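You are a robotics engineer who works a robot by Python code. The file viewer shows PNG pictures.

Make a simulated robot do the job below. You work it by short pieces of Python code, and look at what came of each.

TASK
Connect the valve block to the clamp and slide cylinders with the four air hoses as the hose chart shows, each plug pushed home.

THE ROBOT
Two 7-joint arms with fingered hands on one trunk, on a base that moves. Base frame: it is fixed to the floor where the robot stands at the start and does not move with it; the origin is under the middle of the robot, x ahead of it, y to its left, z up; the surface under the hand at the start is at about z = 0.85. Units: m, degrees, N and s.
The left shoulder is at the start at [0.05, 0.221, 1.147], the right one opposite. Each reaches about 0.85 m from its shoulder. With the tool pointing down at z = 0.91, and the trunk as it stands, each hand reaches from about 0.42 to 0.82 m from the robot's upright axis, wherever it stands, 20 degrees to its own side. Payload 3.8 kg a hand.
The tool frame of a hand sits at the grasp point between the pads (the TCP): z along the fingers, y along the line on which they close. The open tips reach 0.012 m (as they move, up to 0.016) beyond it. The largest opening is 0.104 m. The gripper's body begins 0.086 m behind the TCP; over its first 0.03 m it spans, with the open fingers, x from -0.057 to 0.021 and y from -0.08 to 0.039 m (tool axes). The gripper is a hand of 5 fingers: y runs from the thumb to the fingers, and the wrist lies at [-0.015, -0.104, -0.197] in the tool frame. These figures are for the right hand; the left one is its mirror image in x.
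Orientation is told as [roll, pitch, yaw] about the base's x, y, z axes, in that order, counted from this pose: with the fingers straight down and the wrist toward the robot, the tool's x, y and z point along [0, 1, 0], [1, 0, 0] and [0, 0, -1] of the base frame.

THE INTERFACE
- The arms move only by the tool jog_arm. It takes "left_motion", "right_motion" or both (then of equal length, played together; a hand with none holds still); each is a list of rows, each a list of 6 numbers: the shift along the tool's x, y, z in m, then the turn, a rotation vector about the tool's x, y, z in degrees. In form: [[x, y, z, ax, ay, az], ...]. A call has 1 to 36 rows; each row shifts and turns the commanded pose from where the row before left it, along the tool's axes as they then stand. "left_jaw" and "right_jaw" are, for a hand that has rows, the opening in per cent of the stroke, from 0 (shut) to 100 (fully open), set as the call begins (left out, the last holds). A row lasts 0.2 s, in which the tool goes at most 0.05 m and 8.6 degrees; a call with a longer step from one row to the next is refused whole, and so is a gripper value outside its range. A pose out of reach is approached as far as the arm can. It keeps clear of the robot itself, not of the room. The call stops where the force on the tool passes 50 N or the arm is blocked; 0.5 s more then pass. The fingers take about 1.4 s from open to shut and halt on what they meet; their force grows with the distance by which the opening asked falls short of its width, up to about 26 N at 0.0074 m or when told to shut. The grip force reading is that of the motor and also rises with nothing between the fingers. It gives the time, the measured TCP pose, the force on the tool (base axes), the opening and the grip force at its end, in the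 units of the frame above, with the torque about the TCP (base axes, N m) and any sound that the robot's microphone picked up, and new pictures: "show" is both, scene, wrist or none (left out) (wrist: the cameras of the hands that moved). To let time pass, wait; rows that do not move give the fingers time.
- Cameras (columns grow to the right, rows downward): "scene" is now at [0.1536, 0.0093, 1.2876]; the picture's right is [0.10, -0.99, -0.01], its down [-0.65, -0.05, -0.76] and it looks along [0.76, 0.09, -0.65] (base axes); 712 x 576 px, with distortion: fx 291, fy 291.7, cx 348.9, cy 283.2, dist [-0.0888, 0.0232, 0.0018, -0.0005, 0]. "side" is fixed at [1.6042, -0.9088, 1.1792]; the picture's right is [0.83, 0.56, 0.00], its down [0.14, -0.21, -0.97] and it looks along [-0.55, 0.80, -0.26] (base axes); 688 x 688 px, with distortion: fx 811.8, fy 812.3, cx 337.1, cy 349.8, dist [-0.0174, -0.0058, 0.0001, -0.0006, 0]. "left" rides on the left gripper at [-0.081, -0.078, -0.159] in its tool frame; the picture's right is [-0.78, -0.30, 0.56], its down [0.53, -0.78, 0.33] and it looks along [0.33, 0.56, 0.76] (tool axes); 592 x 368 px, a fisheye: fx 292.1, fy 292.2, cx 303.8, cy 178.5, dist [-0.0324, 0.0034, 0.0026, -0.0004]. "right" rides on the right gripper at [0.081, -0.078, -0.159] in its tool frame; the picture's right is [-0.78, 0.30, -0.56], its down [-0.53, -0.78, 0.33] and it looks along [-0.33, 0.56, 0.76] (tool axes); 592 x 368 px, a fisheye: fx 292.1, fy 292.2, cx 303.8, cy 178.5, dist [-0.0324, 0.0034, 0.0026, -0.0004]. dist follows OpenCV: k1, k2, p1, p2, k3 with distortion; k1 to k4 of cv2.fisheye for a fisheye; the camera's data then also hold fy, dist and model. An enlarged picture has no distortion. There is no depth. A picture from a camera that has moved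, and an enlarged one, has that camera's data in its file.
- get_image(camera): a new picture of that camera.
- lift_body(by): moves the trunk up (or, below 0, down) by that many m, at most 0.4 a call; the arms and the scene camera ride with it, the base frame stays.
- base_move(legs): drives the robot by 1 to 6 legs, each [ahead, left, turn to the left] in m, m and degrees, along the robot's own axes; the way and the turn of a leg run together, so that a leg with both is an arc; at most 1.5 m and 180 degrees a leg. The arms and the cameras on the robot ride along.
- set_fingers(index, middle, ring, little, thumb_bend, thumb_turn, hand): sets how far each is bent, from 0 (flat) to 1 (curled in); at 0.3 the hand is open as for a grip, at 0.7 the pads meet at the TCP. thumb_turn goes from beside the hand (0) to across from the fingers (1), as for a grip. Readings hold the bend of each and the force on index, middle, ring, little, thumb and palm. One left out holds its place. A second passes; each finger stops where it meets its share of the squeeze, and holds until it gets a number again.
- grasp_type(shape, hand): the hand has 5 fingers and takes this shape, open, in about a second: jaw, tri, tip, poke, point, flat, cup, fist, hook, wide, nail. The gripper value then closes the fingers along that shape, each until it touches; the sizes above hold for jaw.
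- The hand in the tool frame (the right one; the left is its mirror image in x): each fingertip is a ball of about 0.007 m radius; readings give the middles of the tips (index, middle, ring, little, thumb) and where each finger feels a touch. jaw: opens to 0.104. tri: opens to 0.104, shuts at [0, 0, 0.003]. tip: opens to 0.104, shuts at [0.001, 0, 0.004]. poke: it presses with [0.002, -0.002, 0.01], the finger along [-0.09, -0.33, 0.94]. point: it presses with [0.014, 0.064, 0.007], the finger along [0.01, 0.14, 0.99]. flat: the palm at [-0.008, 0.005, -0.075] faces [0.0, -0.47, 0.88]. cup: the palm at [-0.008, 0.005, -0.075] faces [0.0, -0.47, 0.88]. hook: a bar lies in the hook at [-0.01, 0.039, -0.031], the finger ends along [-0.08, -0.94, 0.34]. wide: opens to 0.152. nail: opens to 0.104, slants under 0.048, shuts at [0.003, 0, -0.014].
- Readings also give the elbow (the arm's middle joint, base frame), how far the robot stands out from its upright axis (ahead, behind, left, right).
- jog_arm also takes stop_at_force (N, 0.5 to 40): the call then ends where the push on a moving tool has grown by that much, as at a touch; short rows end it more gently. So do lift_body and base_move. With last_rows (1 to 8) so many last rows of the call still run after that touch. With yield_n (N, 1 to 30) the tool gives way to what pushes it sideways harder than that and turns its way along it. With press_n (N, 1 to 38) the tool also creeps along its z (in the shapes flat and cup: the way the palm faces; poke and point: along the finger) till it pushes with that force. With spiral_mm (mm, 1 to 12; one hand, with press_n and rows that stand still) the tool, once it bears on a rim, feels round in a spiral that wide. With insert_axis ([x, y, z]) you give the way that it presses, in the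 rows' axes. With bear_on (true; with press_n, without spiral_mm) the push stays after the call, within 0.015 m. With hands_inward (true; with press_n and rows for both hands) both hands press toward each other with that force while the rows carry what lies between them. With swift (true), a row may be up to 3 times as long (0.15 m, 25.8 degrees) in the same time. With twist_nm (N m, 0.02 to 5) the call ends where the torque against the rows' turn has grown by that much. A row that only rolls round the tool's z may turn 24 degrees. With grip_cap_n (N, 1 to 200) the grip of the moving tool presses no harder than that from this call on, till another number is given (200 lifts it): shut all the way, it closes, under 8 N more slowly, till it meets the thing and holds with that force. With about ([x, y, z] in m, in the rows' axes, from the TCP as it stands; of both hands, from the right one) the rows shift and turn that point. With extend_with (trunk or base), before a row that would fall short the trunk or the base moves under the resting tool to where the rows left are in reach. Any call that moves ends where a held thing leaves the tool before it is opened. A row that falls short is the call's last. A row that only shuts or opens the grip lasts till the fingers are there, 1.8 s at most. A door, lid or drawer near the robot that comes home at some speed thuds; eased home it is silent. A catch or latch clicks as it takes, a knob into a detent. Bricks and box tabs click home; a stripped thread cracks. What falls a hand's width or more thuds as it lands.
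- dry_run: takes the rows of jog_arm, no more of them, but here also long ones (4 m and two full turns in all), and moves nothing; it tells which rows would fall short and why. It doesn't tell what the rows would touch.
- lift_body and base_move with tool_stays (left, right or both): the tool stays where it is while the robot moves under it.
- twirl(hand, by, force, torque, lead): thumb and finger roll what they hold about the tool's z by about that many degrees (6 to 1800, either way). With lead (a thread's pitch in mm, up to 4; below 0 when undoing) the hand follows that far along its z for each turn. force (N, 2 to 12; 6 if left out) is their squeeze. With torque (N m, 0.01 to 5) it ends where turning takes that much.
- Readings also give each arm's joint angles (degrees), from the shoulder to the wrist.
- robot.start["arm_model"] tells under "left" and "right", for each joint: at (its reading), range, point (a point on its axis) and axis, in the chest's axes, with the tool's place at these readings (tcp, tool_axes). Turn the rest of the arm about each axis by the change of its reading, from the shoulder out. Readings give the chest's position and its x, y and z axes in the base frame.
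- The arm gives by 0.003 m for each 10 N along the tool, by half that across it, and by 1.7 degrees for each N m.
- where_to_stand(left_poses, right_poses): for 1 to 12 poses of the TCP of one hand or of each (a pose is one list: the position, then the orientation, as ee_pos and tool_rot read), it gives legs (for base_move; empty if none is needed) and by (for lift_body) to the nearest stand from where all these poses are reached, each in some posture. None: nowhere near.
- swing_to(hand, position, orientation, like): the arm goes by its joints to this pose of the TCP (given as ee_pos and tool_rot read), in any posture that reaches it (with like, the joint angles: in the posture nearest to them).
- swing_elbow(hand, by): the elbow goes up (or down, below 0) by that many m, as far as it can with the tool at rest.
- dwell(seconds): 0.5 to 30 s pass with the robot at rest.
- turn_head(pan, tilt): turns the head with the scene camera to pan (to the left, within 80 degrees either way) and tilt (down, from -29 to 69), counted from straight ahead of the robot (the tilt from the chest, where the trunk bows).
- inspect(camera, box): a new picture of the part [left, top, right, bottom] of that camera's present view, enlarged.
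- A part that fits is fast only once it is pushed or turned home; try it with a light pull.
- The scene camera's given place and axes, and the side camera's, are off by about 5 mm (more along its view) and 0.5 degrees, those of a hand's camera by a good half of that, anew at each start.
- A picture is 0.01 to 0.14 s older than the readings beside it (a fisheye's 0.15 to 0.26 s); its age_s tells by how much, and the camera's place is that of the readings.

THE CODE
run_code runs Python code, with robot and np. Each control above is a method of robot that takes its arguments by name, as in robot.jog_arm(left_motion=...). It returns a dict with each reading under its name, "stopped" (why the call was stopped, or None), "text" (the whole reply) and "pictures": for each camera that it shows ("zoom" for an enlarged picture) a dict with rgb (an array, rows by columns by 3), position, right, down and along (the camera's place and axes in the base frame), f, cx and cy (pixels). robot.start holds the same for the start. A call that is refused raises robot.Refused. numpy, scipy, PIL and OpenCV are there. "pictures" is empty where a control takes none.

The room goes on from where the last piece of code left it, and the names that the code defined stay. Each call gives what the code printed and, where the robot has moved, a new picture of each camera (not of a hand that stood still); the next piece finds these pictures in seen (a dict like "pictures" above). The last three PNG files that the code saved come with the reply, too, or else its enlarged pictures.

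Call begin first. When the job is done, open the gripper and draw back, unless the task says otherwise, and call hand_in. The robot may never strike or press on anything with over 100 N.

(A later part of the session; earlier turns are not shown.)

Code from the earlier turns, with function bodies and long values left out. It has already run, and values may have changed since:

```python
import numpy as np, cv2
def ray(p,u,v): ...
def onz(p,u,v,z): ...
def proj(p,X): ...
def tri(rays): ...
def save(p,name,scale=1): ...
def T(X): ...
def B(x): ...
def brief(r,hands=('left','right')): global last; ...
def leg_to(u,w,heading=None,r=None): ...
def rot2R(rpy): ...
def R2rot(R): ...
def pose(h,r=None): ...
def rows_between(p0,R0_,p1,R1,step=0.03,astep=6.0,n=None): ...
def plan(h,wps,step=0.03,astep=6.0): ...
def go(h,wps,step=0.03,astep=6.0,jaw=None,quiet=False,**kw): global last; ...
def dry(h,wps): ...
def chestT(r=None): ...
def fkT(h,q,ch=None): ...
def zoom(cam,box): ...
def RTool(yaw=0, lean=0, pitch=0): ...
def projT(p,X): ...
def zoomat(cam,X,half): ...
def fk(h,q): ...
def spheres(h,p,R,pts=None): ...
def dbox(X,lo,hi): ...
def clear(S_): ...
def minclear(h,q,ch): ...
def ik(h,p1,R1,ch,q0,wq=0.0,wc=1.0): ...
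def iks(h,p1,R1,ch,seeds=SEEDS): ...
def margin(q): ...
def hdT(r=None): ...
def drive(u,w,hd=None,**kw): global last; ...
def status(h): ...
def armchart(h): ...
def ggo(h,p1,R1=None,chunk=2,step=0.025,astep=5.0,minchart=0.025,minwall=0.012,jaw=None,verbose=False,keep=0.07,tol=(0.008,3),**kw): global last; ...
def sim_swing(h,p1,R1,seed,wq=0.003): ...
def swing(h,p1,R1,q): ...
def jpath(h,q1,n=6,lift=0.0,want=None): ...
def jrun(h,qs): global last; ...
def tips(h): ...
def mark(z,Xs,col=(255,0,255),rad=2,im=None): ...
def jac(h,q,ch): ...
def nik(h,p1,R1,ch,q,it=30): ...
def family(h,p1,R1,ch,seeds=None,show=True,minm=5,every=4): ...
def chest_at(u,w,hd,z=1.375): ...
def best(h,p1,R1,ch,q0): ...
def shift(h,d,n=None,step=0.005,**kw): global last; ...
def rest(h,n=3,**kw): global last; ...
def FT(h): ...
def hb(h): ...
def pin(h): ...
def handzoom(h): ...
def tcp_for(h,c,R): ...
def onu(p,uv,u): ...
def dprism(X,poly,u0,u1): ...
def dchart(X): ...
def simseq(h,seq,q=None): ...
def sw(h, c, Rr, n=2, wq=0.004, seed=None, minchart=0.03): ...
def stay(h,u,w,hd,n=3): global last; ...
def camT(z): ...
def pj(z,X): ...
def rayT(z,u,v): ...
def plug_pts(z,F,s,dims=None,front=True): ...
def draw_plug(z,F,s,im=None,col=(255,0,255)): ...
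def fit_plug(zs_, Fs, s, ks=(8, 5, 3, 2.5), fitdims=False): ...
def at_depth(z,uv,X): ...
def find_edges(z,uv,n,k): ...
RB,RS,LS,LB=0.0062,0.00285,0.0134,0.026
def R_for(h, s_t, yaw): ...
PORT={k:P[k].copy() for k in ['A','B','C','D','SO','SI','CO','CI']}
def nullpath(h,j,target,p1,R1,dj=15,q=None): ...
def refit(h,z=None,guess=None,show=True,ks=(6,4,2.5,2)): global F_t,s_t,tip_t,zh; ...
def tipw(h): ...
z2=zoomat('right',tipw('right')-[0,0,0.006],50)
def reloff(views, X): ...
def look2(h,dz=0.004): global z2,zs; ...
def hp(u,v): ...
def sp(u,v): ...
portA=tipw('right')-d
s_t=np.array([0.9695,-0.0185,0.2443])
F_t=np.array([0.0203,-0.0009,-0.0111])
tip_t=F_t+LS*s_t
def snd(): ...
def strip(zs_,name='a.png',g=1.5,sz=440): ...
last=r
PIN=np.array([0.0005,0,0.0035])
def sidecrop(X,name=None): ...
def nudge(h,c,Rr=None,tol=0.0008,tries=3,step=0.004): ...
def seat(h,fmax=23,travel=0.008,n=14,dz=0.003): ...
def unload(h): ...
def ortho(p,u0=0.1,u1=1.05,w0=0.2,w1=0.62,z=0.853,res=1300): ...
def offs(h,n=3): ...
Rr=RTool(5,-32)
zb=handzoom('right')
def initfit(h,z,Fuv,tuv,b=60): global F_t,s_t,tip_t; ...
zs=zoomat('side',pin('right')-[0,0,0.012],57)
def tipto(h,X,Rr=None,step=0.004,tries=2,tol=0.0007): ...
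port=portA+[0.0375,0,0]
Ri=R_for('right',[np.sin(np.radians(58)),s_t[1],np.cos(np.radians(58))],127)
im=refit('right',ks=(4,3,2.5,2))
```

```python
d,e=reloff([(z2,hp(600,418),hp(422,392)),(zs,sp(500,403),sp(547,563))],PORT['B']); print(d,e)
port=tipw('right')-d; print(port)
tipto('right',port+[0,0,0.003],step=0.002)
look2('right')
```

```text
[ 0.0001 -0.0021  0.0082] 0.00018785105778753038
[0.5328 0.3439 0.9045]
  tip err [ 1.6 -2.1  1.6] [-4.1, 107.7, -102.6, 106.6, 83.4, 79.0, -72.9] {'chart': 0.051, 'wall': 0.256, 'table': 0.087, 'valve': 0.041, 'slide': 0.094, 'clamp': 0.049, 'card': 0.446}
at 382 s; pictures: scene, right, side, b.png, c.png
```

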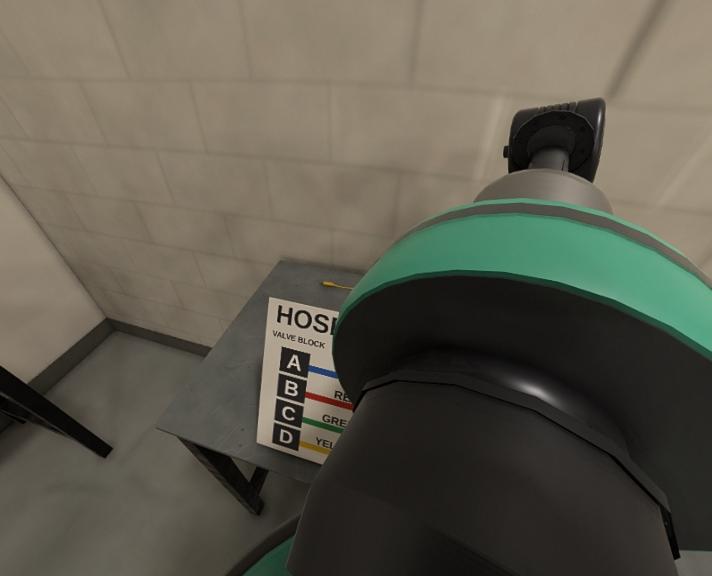

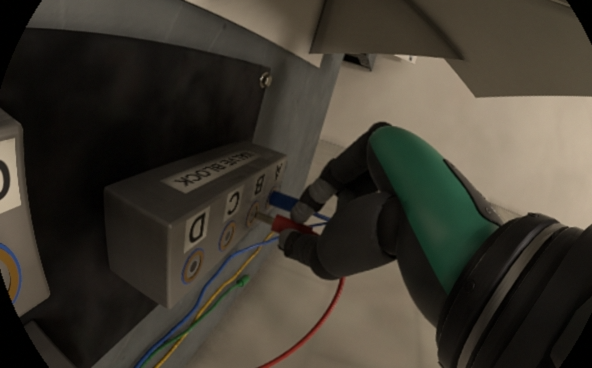

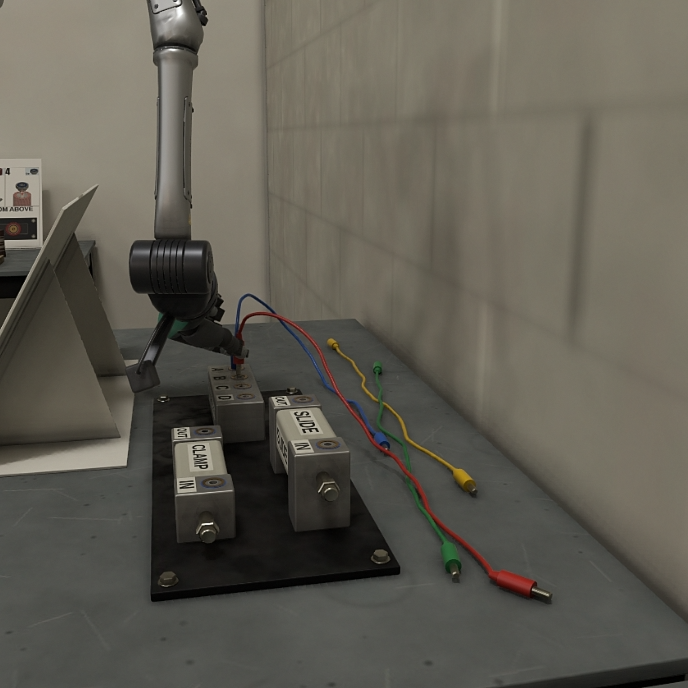

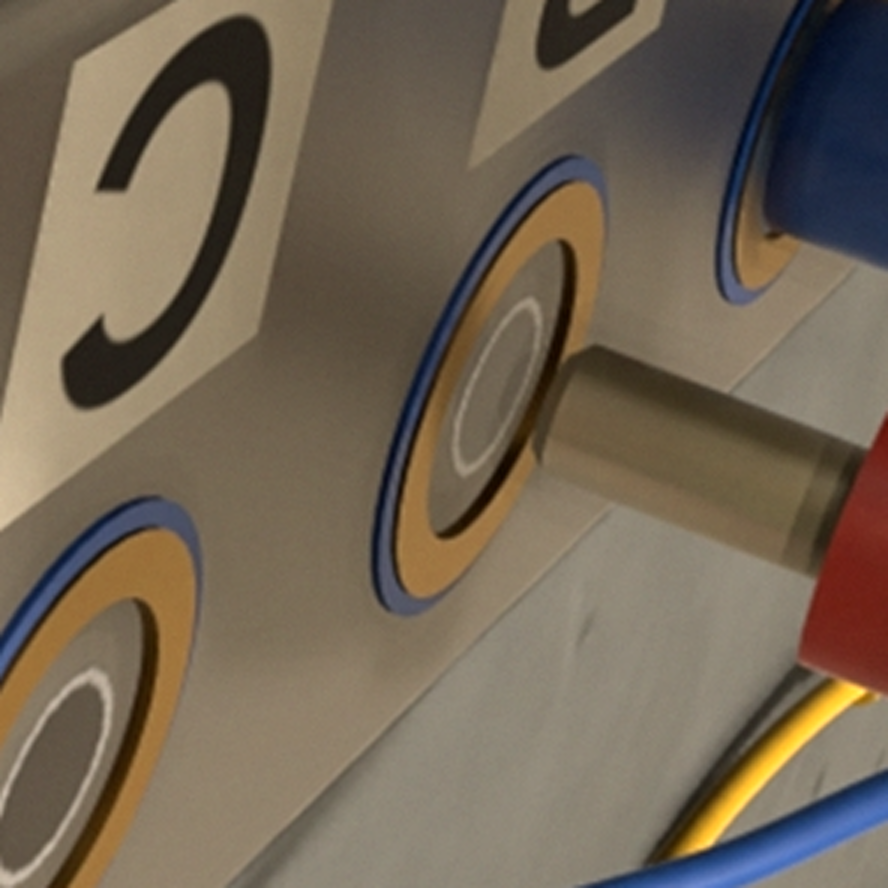

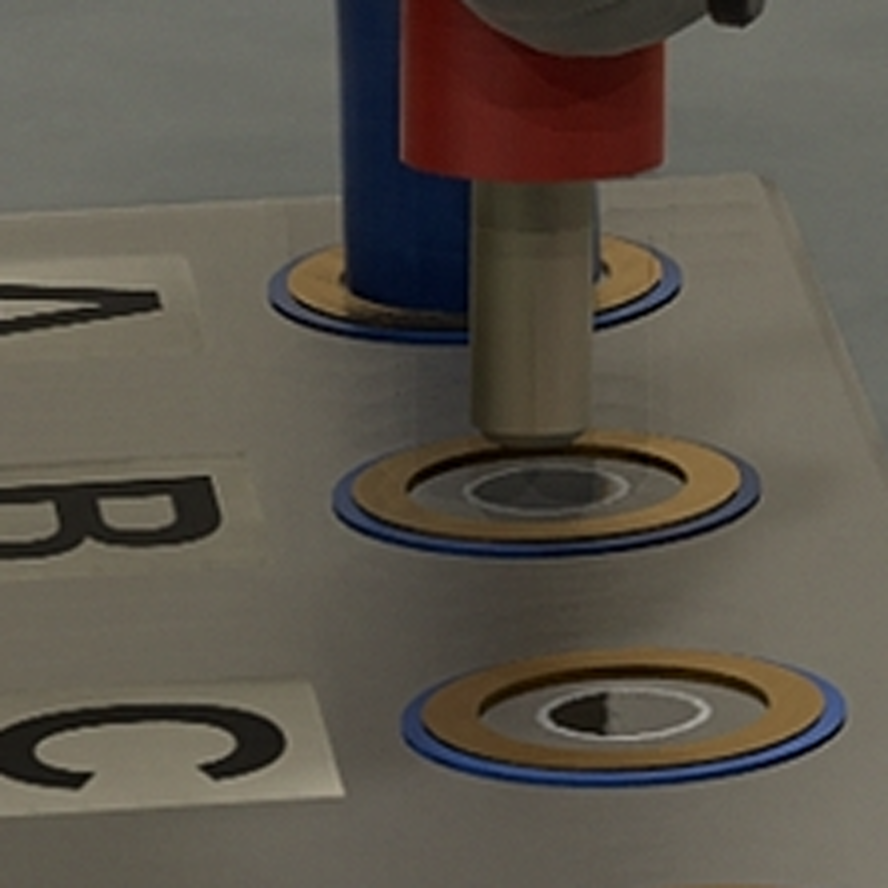

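```python
d,e=reloff([(z2,hp(560,409),hp(497,386)),(zs,sp(533,440),sp(547,490))],PORT['B']); print(d,e)
p00=pose('right')[0]
r=shift('right',[-d[0],-d[1],-0.001],n=2); r=rest('right',1)
r=shift('right',[0,0,-0.006],step=0.001,stop_at_force=2.5); hb('right'); print(pose('right')[0]-p00)
s=pose('right')[1]@s_t; print(s)
r=shift('right',[s[0]*0.02,s[1]*0.02,-0.002],n=4,stop_at_force=3.0); hb('right'); print(pose('right')[0]-p00)
look2('right',-0.008)
```

```text
[ 0.0012 -0.0007  0.0032] 0.00027360630457816723
t 384.1 None [0.5324 0.3412 0.9325] F [ 0.3 -0.2  1.6] op 0.0057 gf 5.4 ff [3.8, 0.0, 0.1, 0.0, 3.7, 0.0] tips [0.0017, 0.0092, 0.0047] [0.0009, -0.0104, 0.003] touch [[-0.0002, 0.0058, 0.0054], None, None, None, [-0.0002, -0.0065, 0.0065]]
[-0.0029  0.001  -0.0077]
[ 0.0644 -0.0504 -0.9967]
t 385.8 stopped in row 4 (right hand): the held thing left the tool; the commanded pose is now the measured one [0.5337 0.3404 0.9309] F [0.3 1.7 0. ] op 0.0001 gf 4.7 ff [0.1, 0.0, 0.0, 0.0, 0.0, 0.0] tips [0.0016, 0.0045, 0.0048] [0.0001, -0.0073, 0.0036] touch None
[-0.0016  0.0002 -0.0093]
at 386 s; pictures: scene, right, side, b.png, c.png
```

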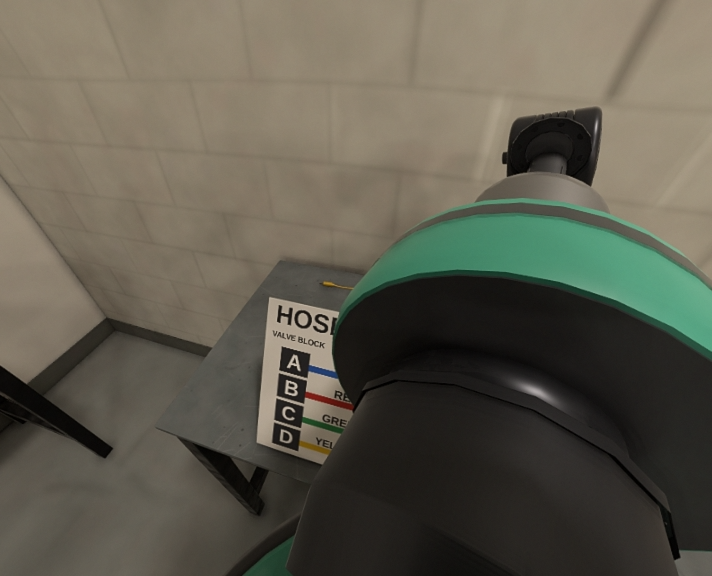

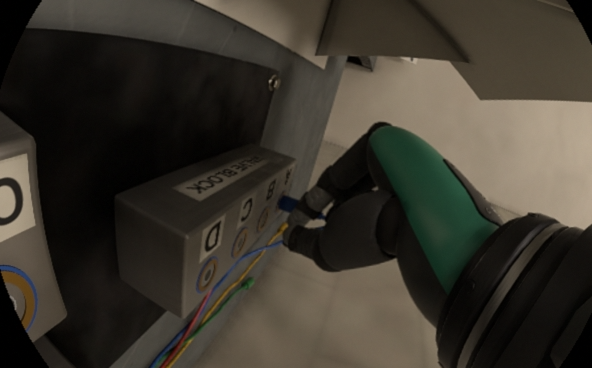

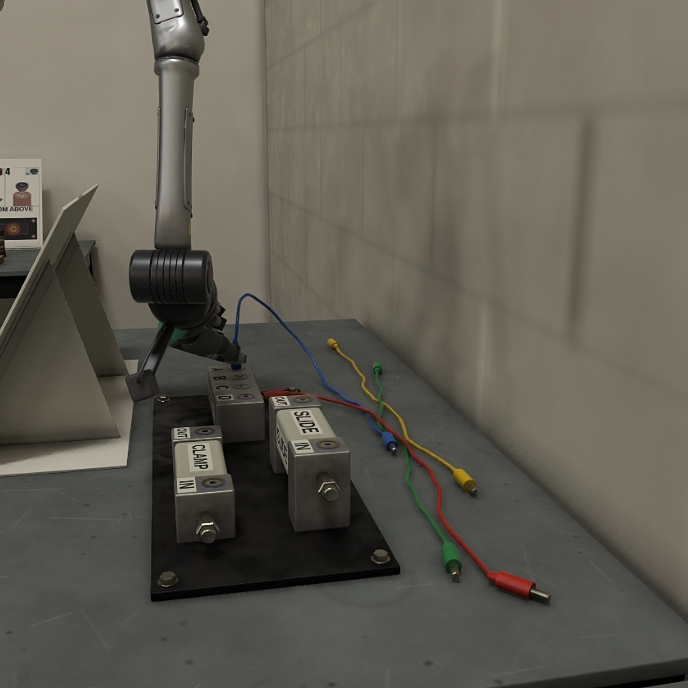

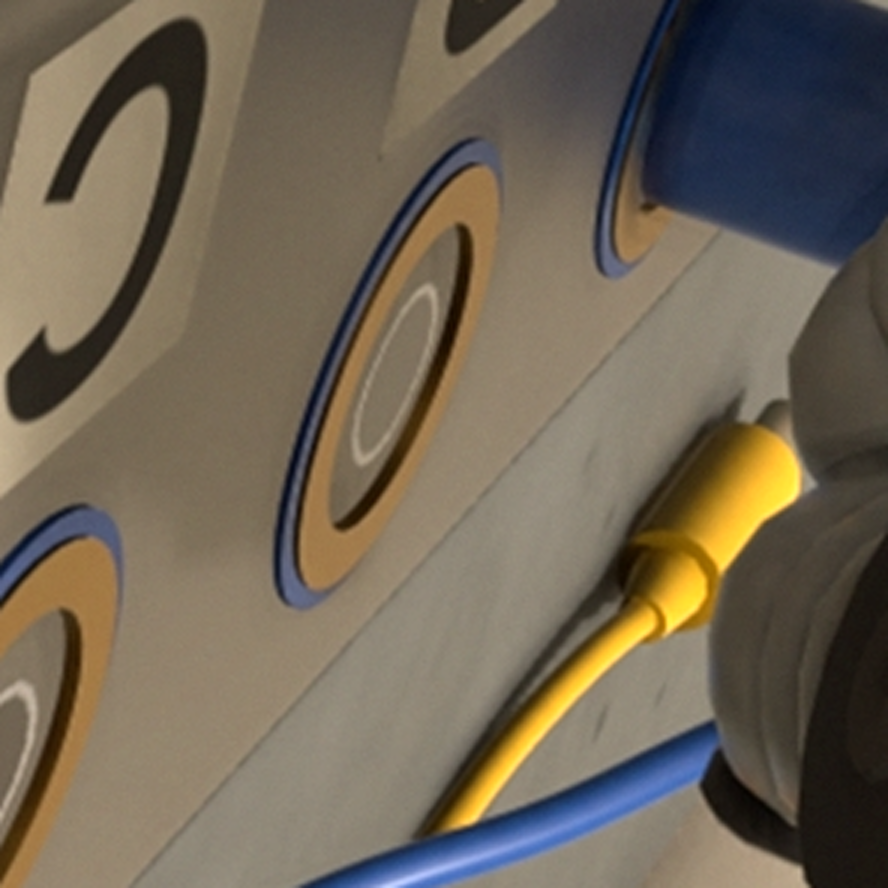

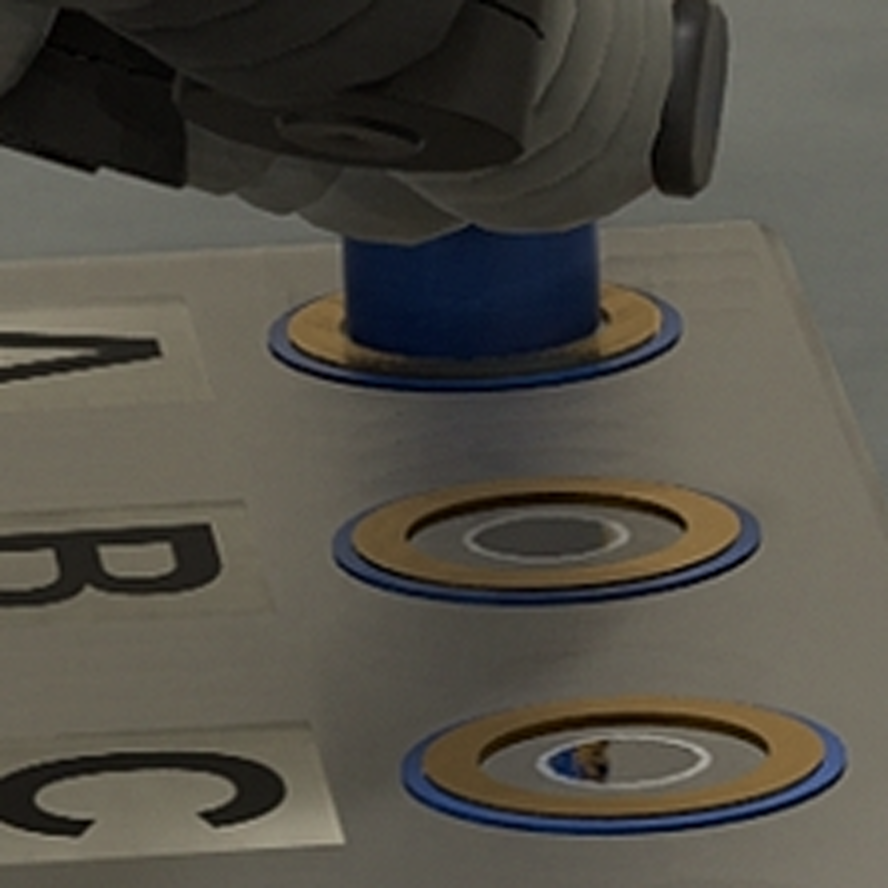

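```python
r=shift('right',[0.01,-0.005,0.04],n=4,right_jaw=25)
r=ggo('right',[0.58,0.35,1.02],RTool(120,35),keep=0.04)
sw('right',[0.57,0.43,1.04],RTool(70,5),n=3)
pr=robot.get_image(camera='right')['pictures']['right']
save(ortho(pr,u0=0.3,u1=0.8,w0=0.28,w1=0.62,z=0.858,res=2000),'a.png')
zs=zoom('side',[220,330,420,480])
```

```text
t 390.0 stopped None
  right T [0.5802 0.3498 1.0229] rot [-35.3, 0.2, 166.6] F [-0.6, -0.1, 0.5] op 0.0253 gf 0.1 q [-14.0, 128.0, -101.0, 111.7, 72.7, 76.6, -37.2] elbT [0.5591 0.2369 1.4675]
  base T [ 0.4826 -0.2268] 120.8 chest [ 0.5051 -0.2325  1.3161] trunk [-0.387, 0.07]
  err 0.0029 m 0.4 deg swings 0 worst {'chart': 0.066, 'wall': 0.242, 'table': 0.145, 'valve': 0.095, 'slide': 0.115, 'clamp': 0.123, 'card': 0.435}
  t 391.0 None [-23.3, 130.7, -94.8, 110.9, 81.0, 76.4, -16.3] dq 3 0.063 0.202
  t 392.1 None [-25.4, 133.5, -91.5, 108.3, 83.7, 70.1, 7.4] dq 4 0.083 0.158
  t 393.3 None [-27.2, 134.6, -88.3, 103.1, 82.4, 63.4, 32.5] dq 0 0.129 0.119
t 393.3 stopped None
  right T [0.5696 0.43   1.0429] rot [-5.0, 0.0, 116.8] F [0.2, 1.2, 0.7] op 0.0253 gf 0.0 q [-27.2, 134.6, -88.3, 103.1, 82.4, 63.4, 32.5] elbT [0.5029 0.2353 1.4823]
  base T [ 0.4827 -0.2269] 120.8 chest [ 0.505  -0.2328  1.3171] trunk [-0.387, 0.07]
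at 393 s; pictures: scene, right, side, a.png
```

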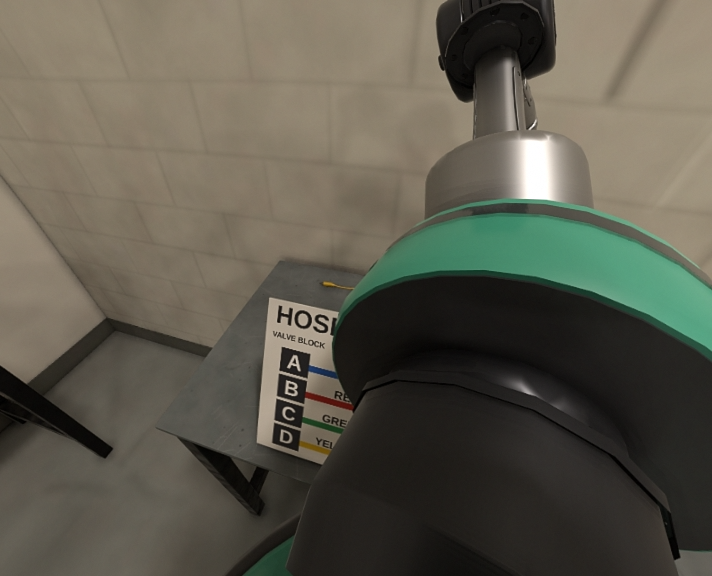

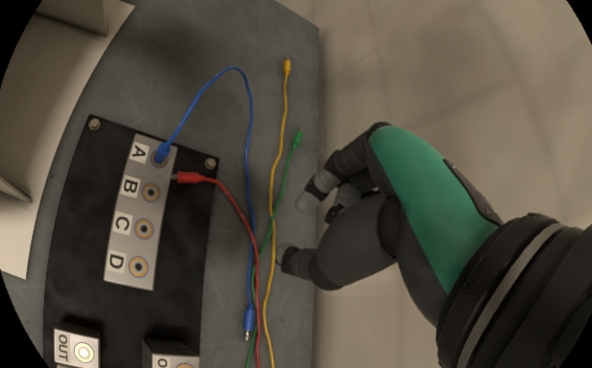

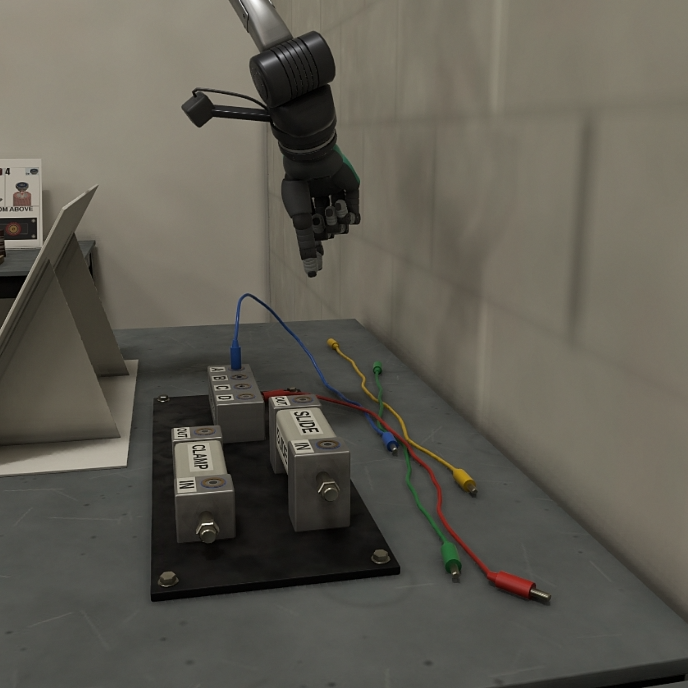

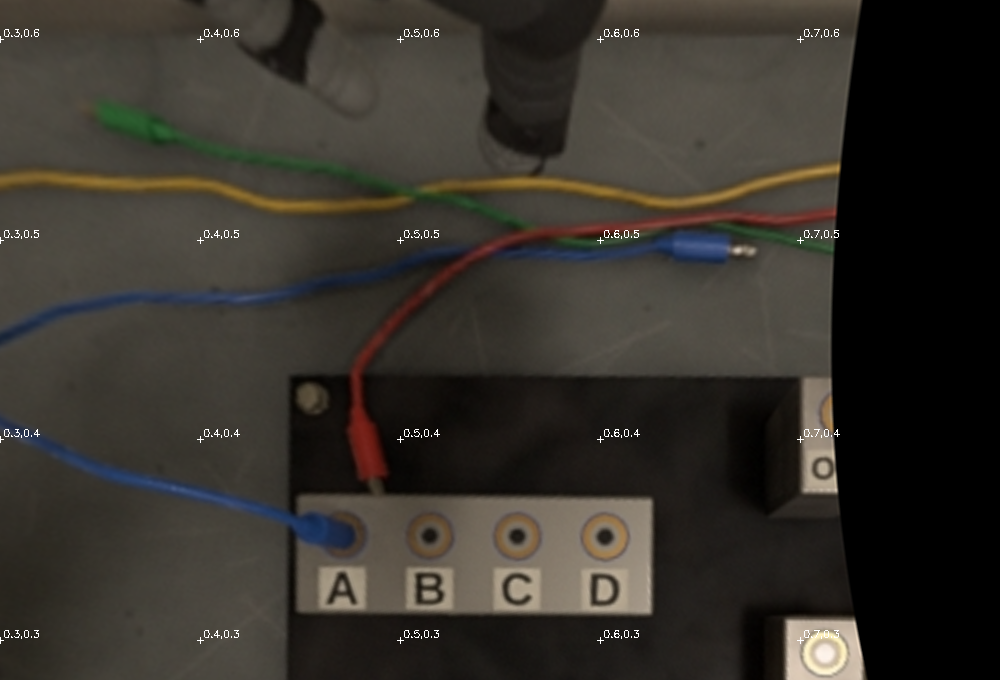

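```python
r=robot.grasp_type(shape='nail',hand='right'); last=r; PIN=np.array([0.003,0,-0.0145])
r=rest('right',7,right_jaw=22,grip_cap_n=10)
za=zoomat('right',[0.484,0.395,0.862],45); save(za,'a.png')
Rg=RTool(103,-26); ch=chestT()
q=np.array(last['right_joint angles'])
for z_ in (1.03,0.95,0.865):
    q,e,_=ik('right',tcp_for('right',[0.484,0.395,z_],Rg),Rg,ch,q,wq=0.004); print(q.round(0),round(e,1),minclear('right',q,ch))
```

```text
[-41. 121. -60.  71.  43.  85.  60.] 0.0 {'chart': 0.185, 'wall': 0.045, 'table': 0.177, 'valve': 0.142, 'slide': 0.198, 'clamp': 0.235, 'card': 0.592}
[-41. 104. -44.  61.  26.  76.  66.] 0.0 {'chart': 0.156, 'wall': 0.045, 'table': 0.097, 'valve': 0.07, 'slide': 0.163, 'clamp': 0.197, 'card': 0.588}
[-10.  79. -46.  42.  -9.  76.  78.] 0.0 {'chart': 0.071, 'wall': 0.045, 'table': 0.012, 'valve': 0.019, 'slide': 0.134, 'clamp': 0.184, 'card': 0.541}
at 397 s; pictures: scene, right, side, a.png
```

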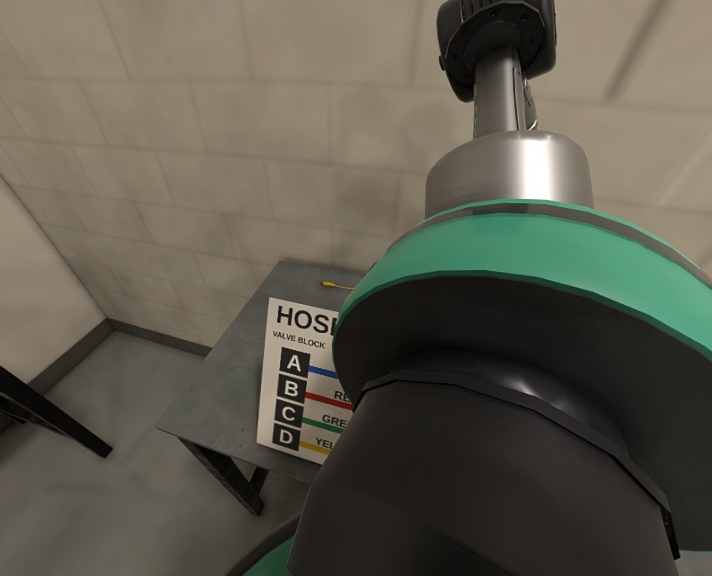

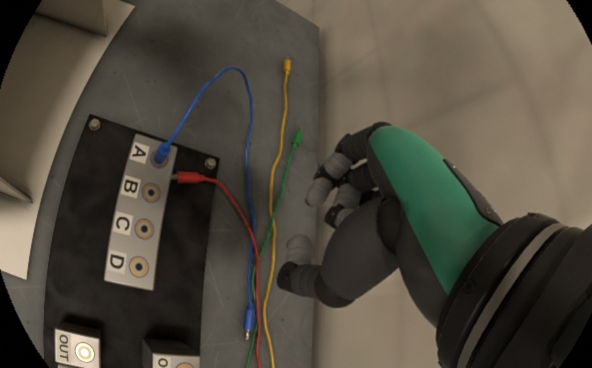

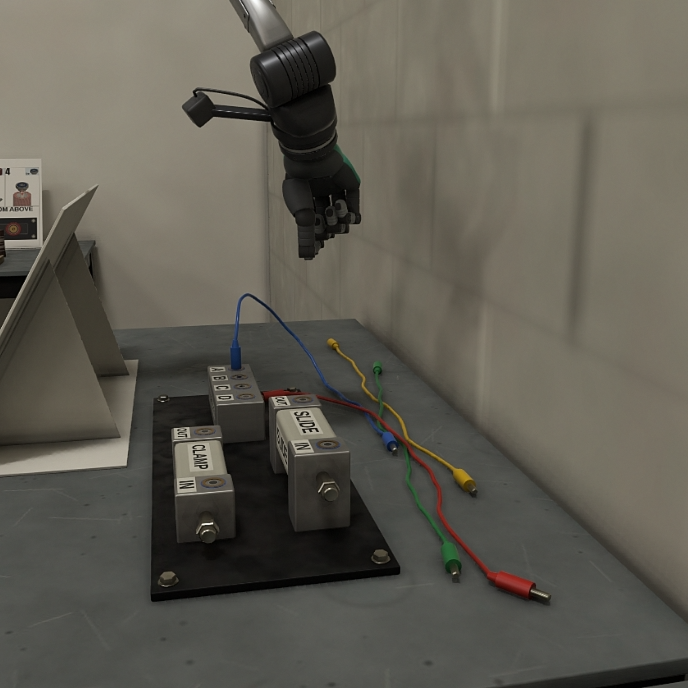

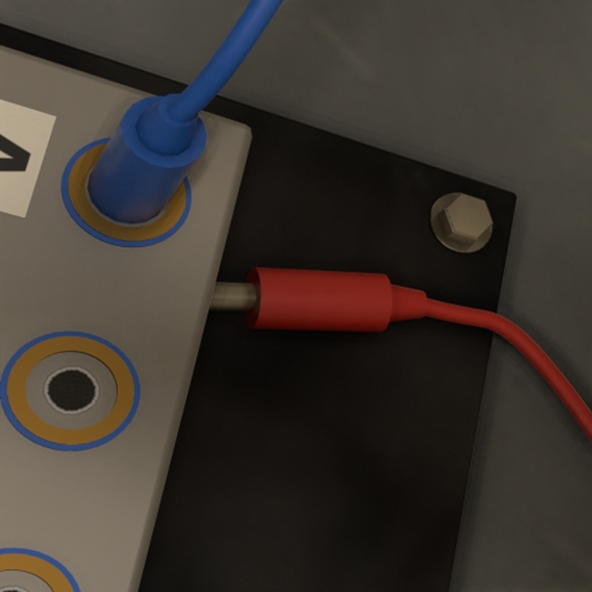

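```python
import inspect as _i, types
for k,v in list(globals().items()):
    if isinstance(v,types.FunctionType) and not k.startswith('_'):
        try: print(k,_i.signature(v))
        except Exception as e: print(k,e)
print(status('right'))
r=robot.get_image(camera='right'); save(r['pictures']['right']['rgb'],'r.png',2)
r=robot.get_image(camera='side'); save(r['pictures']['side']['rgb'],'s.png',1.5)
```

```text
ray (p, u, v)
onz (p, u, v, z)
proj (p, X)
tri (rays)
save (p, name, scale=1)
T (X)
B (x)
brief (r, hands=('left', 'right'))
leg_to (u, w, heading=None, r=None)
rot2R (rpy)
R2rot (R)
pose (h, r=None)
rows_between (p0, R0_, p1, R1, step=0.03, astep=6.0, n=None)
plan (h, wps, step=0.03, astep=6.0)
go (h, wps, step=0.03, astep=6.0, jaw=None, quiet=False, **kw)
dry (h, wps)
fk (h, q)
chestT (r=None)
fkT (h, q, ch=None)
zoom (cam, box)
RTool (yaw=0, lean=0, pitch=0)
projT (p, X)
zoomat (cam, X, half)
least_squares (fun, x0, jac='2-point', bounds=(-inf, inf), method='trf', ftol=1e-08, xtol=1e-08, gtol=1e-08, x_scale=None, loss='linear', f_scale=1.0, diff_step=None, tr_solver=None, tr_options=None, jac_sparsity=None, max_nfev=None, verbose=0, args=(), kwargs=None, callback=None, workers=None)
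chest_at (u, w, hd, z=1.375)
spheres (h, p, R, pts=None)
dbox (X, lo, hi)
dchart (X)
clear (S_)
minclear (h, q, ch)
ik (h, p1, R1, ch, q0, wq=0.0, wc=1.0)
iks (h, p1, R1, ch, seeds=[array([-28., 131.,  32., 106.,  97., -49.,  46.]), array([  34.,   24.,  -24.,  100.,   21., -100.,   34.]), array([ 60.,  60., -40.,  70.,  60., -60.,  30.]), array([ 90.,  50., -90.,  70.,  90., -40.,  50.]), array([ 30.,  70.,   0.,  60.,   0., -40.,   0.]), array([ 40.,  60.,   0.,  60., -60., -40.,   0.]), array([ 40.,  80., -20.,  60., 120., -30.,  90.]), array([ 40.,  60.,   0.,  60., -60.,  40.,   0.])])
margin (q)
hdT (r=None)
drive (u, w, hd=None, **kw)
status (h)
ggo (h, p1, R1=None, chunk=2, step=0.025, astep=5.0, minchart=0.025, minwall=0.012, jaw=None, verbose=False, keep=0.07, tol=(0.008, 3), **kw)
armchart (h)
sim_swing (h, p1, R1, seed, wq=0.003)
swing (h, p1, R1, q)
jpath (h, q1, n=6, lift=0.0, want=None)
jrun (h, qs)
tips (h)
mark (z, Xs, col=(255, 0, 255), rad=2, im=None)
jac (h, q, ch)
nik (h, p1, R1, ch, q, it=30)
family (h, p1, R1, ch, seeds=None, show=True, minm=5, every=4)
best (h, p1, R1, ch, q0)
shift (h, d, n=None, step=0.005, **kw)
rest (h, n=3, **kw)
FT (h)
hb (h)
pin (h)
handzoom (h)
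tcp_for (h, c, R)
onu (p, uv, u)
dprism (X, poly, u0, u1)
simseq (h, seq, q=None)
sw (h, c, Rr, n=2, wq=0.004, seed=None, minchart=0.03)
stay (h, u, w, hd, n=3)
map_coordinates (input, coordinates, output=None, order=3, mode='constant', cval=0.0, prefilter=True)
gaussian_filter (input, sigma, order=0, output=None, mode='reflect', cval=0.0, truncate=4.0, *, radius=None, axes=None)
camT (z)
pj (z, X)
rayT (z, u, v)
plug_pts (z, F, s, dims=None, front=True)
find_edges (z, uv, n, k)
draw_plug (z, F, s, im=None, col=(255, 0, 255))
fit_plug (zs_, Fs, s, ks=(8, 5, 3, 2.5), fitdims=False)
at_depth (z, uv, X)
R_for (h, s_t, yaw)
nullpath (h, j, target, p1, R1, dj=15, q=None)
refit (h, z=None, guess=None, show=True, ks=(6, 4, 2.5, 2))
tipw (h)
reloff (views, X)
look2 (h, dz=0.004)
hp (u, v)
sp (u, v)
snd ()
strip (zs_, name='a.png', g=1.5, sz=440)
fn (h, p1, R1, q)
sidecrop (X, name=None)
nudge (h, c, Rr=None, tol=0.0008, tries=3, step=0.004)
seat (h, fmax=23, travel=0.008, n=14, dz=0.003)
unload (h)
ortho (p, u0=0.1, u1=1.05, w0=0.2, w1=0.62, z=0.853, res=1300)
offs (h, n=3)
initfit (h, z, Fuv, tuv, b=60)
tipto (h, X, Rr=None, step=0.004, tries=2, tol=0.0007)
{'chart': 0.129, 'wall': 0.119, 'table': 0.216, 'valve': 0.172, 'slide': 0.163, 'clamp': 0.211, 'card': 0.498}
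at 397 s; pictures: r.png, s.png
```

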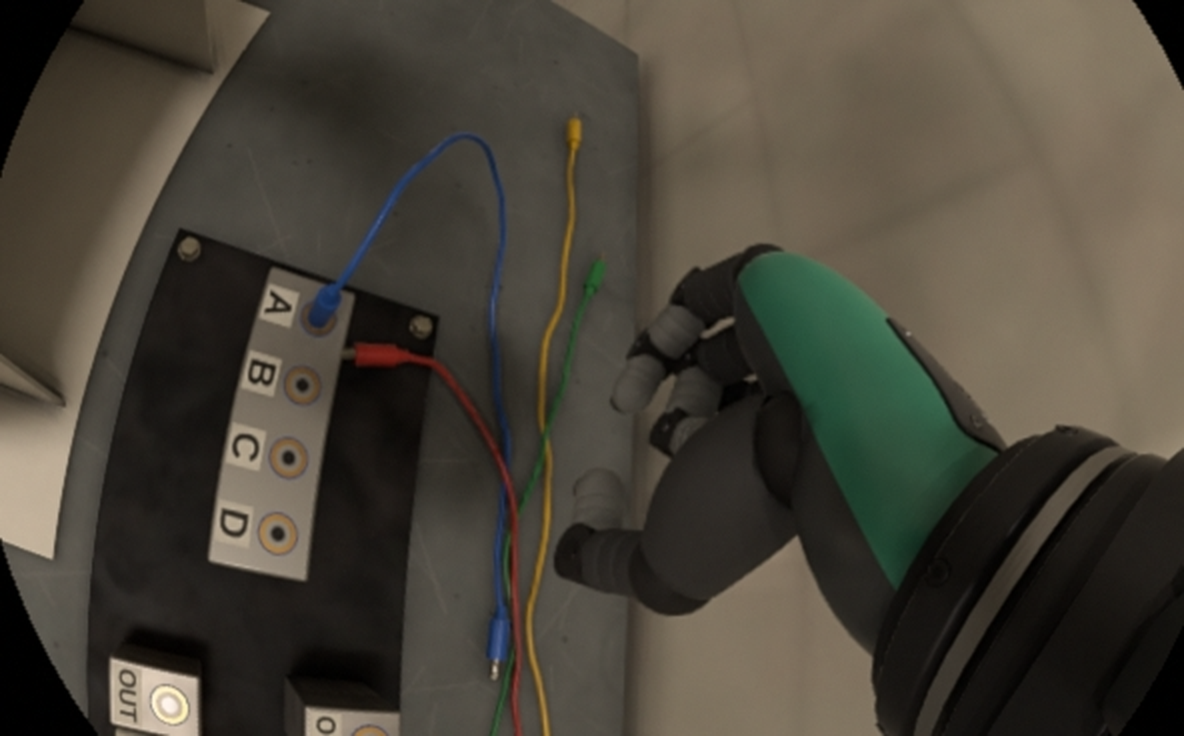

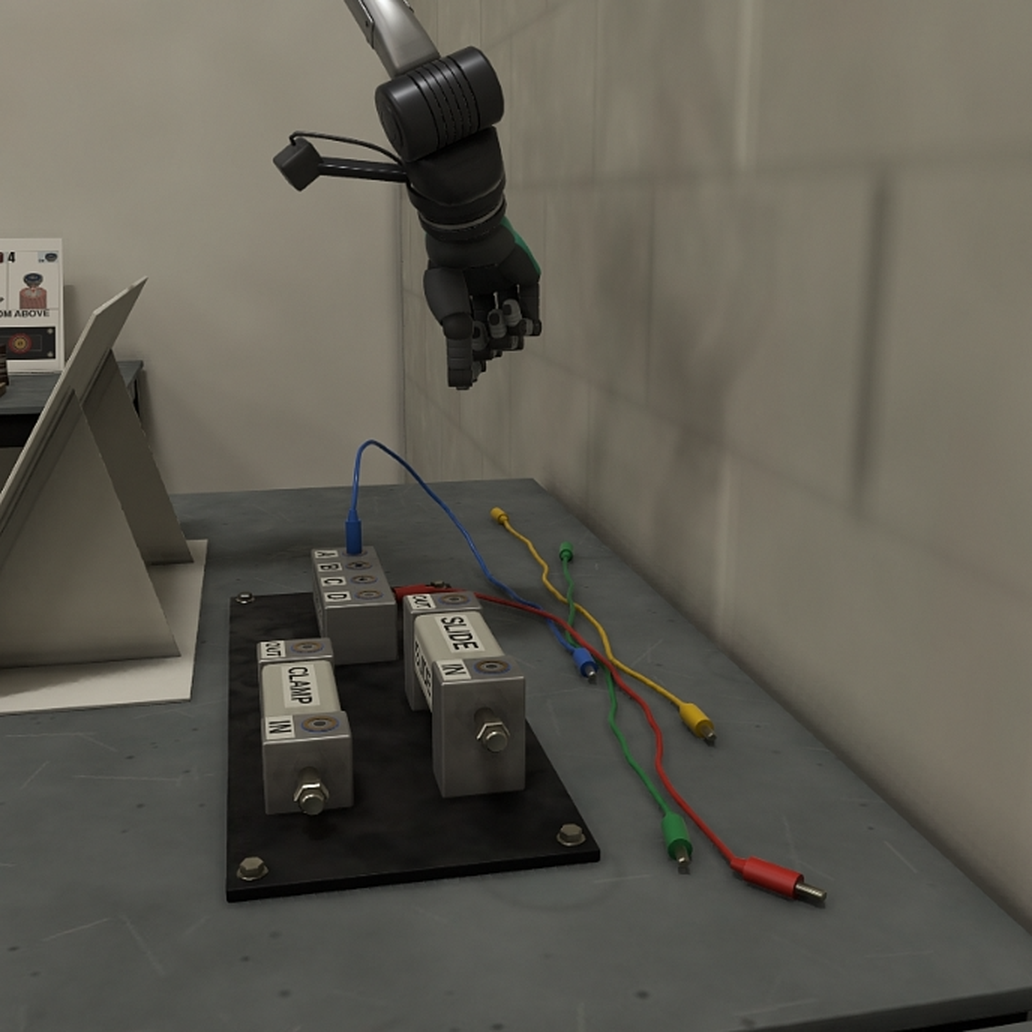

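```python
h='right'
PIN=np.array([0.003,0,-0.0145])
print(hb(h)); print(last.keys())
q=np.array(last['right']['joints']) if 'right' in last and 'joints' in last['right'] else None
print(q)
print({k:(v if not isinstance(v,(dict,str)) else type(v)) for k,v in last.items()})
```

```text
t 397.3 None [0.5696 0.4303 1.0429] F [0.5 0.3 0.7] op 0.0221 gf 0.1 ff [0.0, 0.0, 0.1, 0.1, 0.1, 0.0] tips [0.0034, 0.0197, -0.0142] [0.0016, -0.0196, -0.0148] touch None
None
dict_keys(['stopped', 'text', 'time', 'left_ee_pos', 'left_tool_rot', 'left_ft_force', 'left_mean force', 'left_moment', 'left_opening', 'left_grasp_force', 'left_shape', 'left_bend', 'left_finger forces', 'left_fingertips', 'left_joint angles', 'left_elbow', 'right_ee_pos', 'right_tool_rot', 'right_ft_force', 'right_mean force', 'right_moment', 'right_opening', 'right_grasp_force', 'right_shape', 'right_bend', 'right_finger forces', 'right_fingertips', 'right_joint angles', 'right_elbow', "right joints allow a turn about the tool's z of", 'trunk travel left (down, up)', 'robot x, y, heading', 'stands out', 'chest position', 'chest axes', 'head pan, tilt', 'stops so far', 'pictures'])
None
{'stopped': None, 'text': <class 'str'>, 'time': 397.3, 'left_ee_pos': [0.0952, -0.2913, 1.2335], 'left_tool_rot': [0.1, 0.2, 121.1], 'left_ft_force': [0.4, 0.2, 0.2], 'left_mean force': [0.01, 0.15, 0.05], 'left_moment': [0.0, -0.01, -0.03], 'left_opening': 0.0379, 'left_grasp_force': 0.1, 'left_shape': <class 'str'>, 'left_bend': [0.54, 0.93, 0.95, 0.96, 0.55, 1.0], 'left_finger forces': [0.0, 0.1, 0.0, 0.0, 0.1, 0.0], 'left_fingertips': [[-0.0003, 0.0268, 0.0041], [0.0088, -0.0039, -0.0467], [0.0246, -0.0074, -0.055], [0.0367, -0.0078, -0.0627], [0.0004, -0.0286, 0.0031]], 'left_joint angles': [55.1, 43.6, -24.6, 111.8, 48.5, -104.9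, 33.6], 'left_elbow': [0.0959, -0.627, 1.2125], 'right_ee_pos': [1.072, -0.1771, 1.0429], 'right_tool_rot': [-5.0, -0.1, 116.8], 'right_ft_force': [0.6, -0.1, 0.7], 'right_mean force': [-0.01, -0.05, 0.18], 'right_moment': [-0.01, -0.01, 0.0], 'right_opening': 0.0221, 'right_grasp_force': 0.1, 'right_shape': <class 'str'>, 'right_bend': [0.72, 0.93, 0.95, 0.96, 0.5, 1.0], 'right_finger forces': [0.0, 0.0, 0.1, 0.1, 0.1, 0.0], 'right_fingertips': [[0.0034, 0.0197, -0.0142], [-0.0086, -0.0039, -0.0468], [-0.0249, -0.0071, -0.0544], [-0.0364, -0.0092, -0.0619], [0.0016, -0.0196, -0.0148]], 'right_joint angles': [-27.1, 134.6, -88.4, 103.0, 82.4, 63.5, 32.5], 'right_elbow': [0.8896, -0.273, 1.4823], "right joints allow a turn about the tool's z of": [70.0, -360.0], 'trunk travel left (down, up)': [-0.387, 0.07], 'robot x, y, heading': [0.5573, -0.5948, 120.8], 'stands out': [0.548, 0.382, 0.493, 0.714], 'chest position': [0.5696, -0.6144, 1.3171], 'chest axes': [[-0.5162, 0.8563, -0.014], [-0.8564, -0.5163, 0.0001], [-0.0072, 0.012, 0.9999]], 'head pan, tilt': [-59.9, 40.0], 'stops so far': 1, 'pictures': <class 'dict'>}
at 397 s; pictures: none, as the robot has not moved
```

```python
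q0=np.array(last['right_joint angles'])
Rg=RTool(103,-26)
for cz in (1.317,1.28,1.25):
    ch=chest_at(0.483,-0.227,74,cz)
    q=q0.copy()
    print('chest',cz)
    for c,R in [((0.53,0.41,1.03),RTool(90,-10)),((0.484,0.393,1.0),Rg),((0.484,0.393,0.93),Rg),((0.484,0.393,0.865),Rg),((0.484,0.393,0.96),Rg),((0.53,0.38,0.98),RTool(115,10)),((0.54,0.35,0.97),RTool(127,40)),((0.533,0.344,0.94),RTool(127,62))]:
        res=ik(h,tcp_for(h,np.array(c),R),R,ch,q,0.004)
        q=res[0]
        print(c,np.round(q),res[1:] , minclear(h,q,ch))
```

```text
chest 1.317
(0.53, 0.41, 1.03) [-25. 125. -78.  86.  55.  70.  46.] (np.float64(0.0007224726927867316), np.float64(0.016003988644674647)) {'chart': 0.166, 'wall': 0.098, 'table': 0.188, 'valve': 0.145, 'slide': 0.162, 'clamp': 0.207, 'card': 0.525}
(0.484, 0.393, 1.0) [-41. 116. -55.  69.  38.  80.  62.] (np.float64(0.0007402702964288723), np.float64(0.014829734337166075)) {'chart': 0.178, 'wall': 0.047, 'table': 0.147, 'valve': 0.113, 'slide': 0.181, 'clamp': 0.217, 'card': 0.589}
(0.484, 0.393, 0.93) [-41.  99. -37.  59.  18.  74.  70.] (np.float64(0.0010504067030666889), np.float64(0.009717675416643187)) {'chart': 0.144, 'wall': 0.047, 'table': 0.077, 'valve': 0.051, 'slide': 0.159, 'clamp': 0.19, 'card': 0.583}
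(0.484, 0.393, 0.865) [-11.  78. -44.  43. -11.  76.  79.] (np.float64(0.002369966538411101), np.float64(0.02078853757864005)) {'chart': 0.069, 'wall': 0.047, 'table': 0.012, 'valve': 0.017, 'slide': 0.133, 'clamp': 0.183, 'card': 0.536}
(0.484, 0.393, 0.96) [-10. 101. -62.  64.  12.  73.  74.] (np.float64(0.000753289622502905), np.float64(0.014935810151418923)) {'chart': 0.158, 'wall': 0.047, 'table': 0.107, 'valve': 0.078, 'slide': 0.166, 'clamp': 0.199, 'card': 0.576}
(0.53, 0.38, 0.98) [ 15. 122. -93.  96.  30.  49.  21.] (np.float64(0.0010452083081188743), np.float64(0.053481344009000634)) {'chart': 0.11, 'wall': 0.146, 'table': 0.139, 'valve': 0.091, 'slide': 0.133, 'clamp': 0.167, 'card': 0.523}
(0.54, 0.35, 0.97) [  30.  123. -114.  106.   51.   52.  -35.] (np.float64(0.0008833733320980087), np.float64(0.035945152621120656)) {'chart': 0.097, 'wall': 0.227, 'table': 0.122, 'valve': 0.071, 'slide': 0.111, 'clamp': 0.115, 'card': 0.467}
(0.533, 0.344, 0.94) [  24.  106. -122.  101.   77.   77.  -70.] (np.float64(0.011606292544806558), np.float64(0.08128630880586973)) {'chart': 0.058, 'wall': 0.241, 'table': 0.068, 'valve': 0.032, 'slide': 0.08, 'clamp': 0.021, 'card': 0.444}
chest 1.28
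(0.53, 0.41, 1.03) [-18. 130. -83.  88.  52.  72.  48.] (np.float64(0.0020410745525393905), np.float64(0.040155155600671025)) {'chart': 0.166, 'wall': 0.098, 'table': 0.188, 'valve': 0.145, 'slide': 0.162, 'clamp': 0.207, 'card': 0.525}
(0.484, 0.393, 1.0) [-31. 121. -63.  73.  37.  83.  62.] (np.float64(0.0005154078866946492), np.float64(0.011223435849620225)) {'chart': 0.153, 'wall': 0.047, 'table': 0.147, 'valve': 0.113, 'slide': 0.181, 'clamp': 0.217, 'card': 0.589}
(0.484, 0.393, 0.93) [-37. 109. -51.  65.  30.  77.  64.] (np.float64(0.000345446643530191), np.float64(0.003782691481173628)) {'chart': 0.129, 'wall': 0.047, 'table': 0.077, 'valve': 0.051, 'slide': 0.159, 'clamp': 0.19, 'card': 0.588}
(0.484, 0.393, 0.865) [-26.  90. -40.  54.   4.  73.  74.] (np.float64(0.001180631163613682), np.float64(0.012055181220724692)) {'chart': 0.087, 'wall': 0.047, 'table': 0.012, 'valve': 0.017, 'slide': 0.133, 'clamp': 0.183, 'card': 0.549}
(0.484, 0.393, 0.96) [-18. 110. -62.  69.  23.  76.  68.] (np.float64(0.0005651956743946312), np.float64(0.012976515650789782)) {'chart': 0.142, 'wall': 0.047, 'table': 0.107, 'valve': 0.078, 'slide': 0.166, 'clamp': 0.199, 'card': 0.588}
(0.53, 0.38, 0.98) [  7. 128. -90.  99.  37.  54.  18.] (np.float64(0.0021071350089936), np.float64(0.062149936549178865)) {'chart': 0.11, 'wall': 0.146, 'table': 0.139, 'valve': 0.091, 'slide': 0.133, 'clamp': 0.167, 'card': 0.523}
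(0.54, 0.35, 0.97) [   7.  126. -103.  109.   63.   65.  -39.] (np.float64(0.0012029739601405523), np.float64(0.041871870320156636)) {'chart': 0.097, 'wall': 0.227, 'table': 0.122, 'valve': 0.071, 'slide': 0.111, 'clamp': 0.115, 'card': 0.467}
(0.533, 0.344, 0.94) [   0.  110. -105.  106.   81.   85.  -70.] (np.float64(0.013401888300141164), np.float64(0.09226962476027127)) {'chart': 0.056, 'wall': 0.241, 'table': 0.068, 'valve': 0.032, 'slide': 0.08, 'clamp': 0.021, 'card': 0.444}
chest 1.25
(0.53, 0.41, 1.03) [-17. 134. -86.  90.  52.  76.  49.] (np.float64(0.0031956865504372614), np.float64(0.07449352771050907)) {'chart': 0.151, 'wall': 0.098, 'table': 0.188, 'valve': 0.145, 'slide': 0.162, 'clamp': 0.207, 'card': 0.525}
(0.484, 0.393, 1.0) [-21. 123. -69.  76.  33.  84.  64.] (np.float64(0.0003006281723419419), np.float64(0.010802612396109766)) {'chart': 0.134, 'wall': 0.047, 'table': 0.147, 'valve': 0.113, 'slide': 0.181, 'clamp': 0.217, 'card': 0.589}
(0.484, 0.393, 0.93) [-25. 113. -61.  70.  29.  78.  64.] (np.float64(0.00017947636045492996), np.float64(0.0022294239761480763)) {'chart': 0.113, 'wall': 0.047, 'table': 0.077, 'valve': 0.051, 'slide': 0.159, 'clamp': 0.19, 'card': 0.588}
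(0.484, 0.393, 0.865) [-25.  99. -50.  60.  17.  74.  69.] (np.float64(0.0004935868242335299), np.float64(0.004531203541666086)) {'chart': 0.079, 'wall': 0.047, 'table': 0.012, 'valve': 0.017, 'slide': 0.133, 'clamp': 0.183, 'card': 0.573}
(0.484, 0.393, 0.96) [-17. 116. -66.  73.  27.  79.  66.] (np.float64(0.00033980867252240445), np.float64(0.007266200753553446)) {'chart': 0.123, 'wall': 0.047, 'table': 0.107, 'valve': 0.078, 'slide': 0.166, 'clamp': 0.199, 'card': 0.588}
(0.53, 0.38, 0.98) [  6. 133. -90. 101.  37.  58.  18.] (np.float64(0.003300364370096319), np.float64(0.09392331026289762)) {'chart': 0.11, 'wall': 0.146, 'table': 0.139, 'valve': 0.091, 'slide': 0.133, 'clamp': 0.167, 'card': 0.523}
(0.54, 0.35, 0.97) [ -4. 130. -99. 112.  67.  73. -40.] (np.float64(0.00217981251161588), np.float64(0.06640840403216204)) {'chart': 0.097, 'wall': 0.227, 'table': 0.122, 'valve': 0.071, 'slide': 0.111, 'clamp': 0.115, 'card': 0.467}
(0.533, 0.344, 0.94) [-12. 115. -98. 110.  84.  91. -69.] (np.float64(0.015712358013483703), np.float64(0.11028332988696586)) {'chart': 0.054, 'wall': 0.241, 'table': 0.068, 'valve': 0.032, 'slide': 0.08, 'clamp': 0.021, 'card': 0.444}
at 397 s; pictures: none, as the robot has not moved
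```

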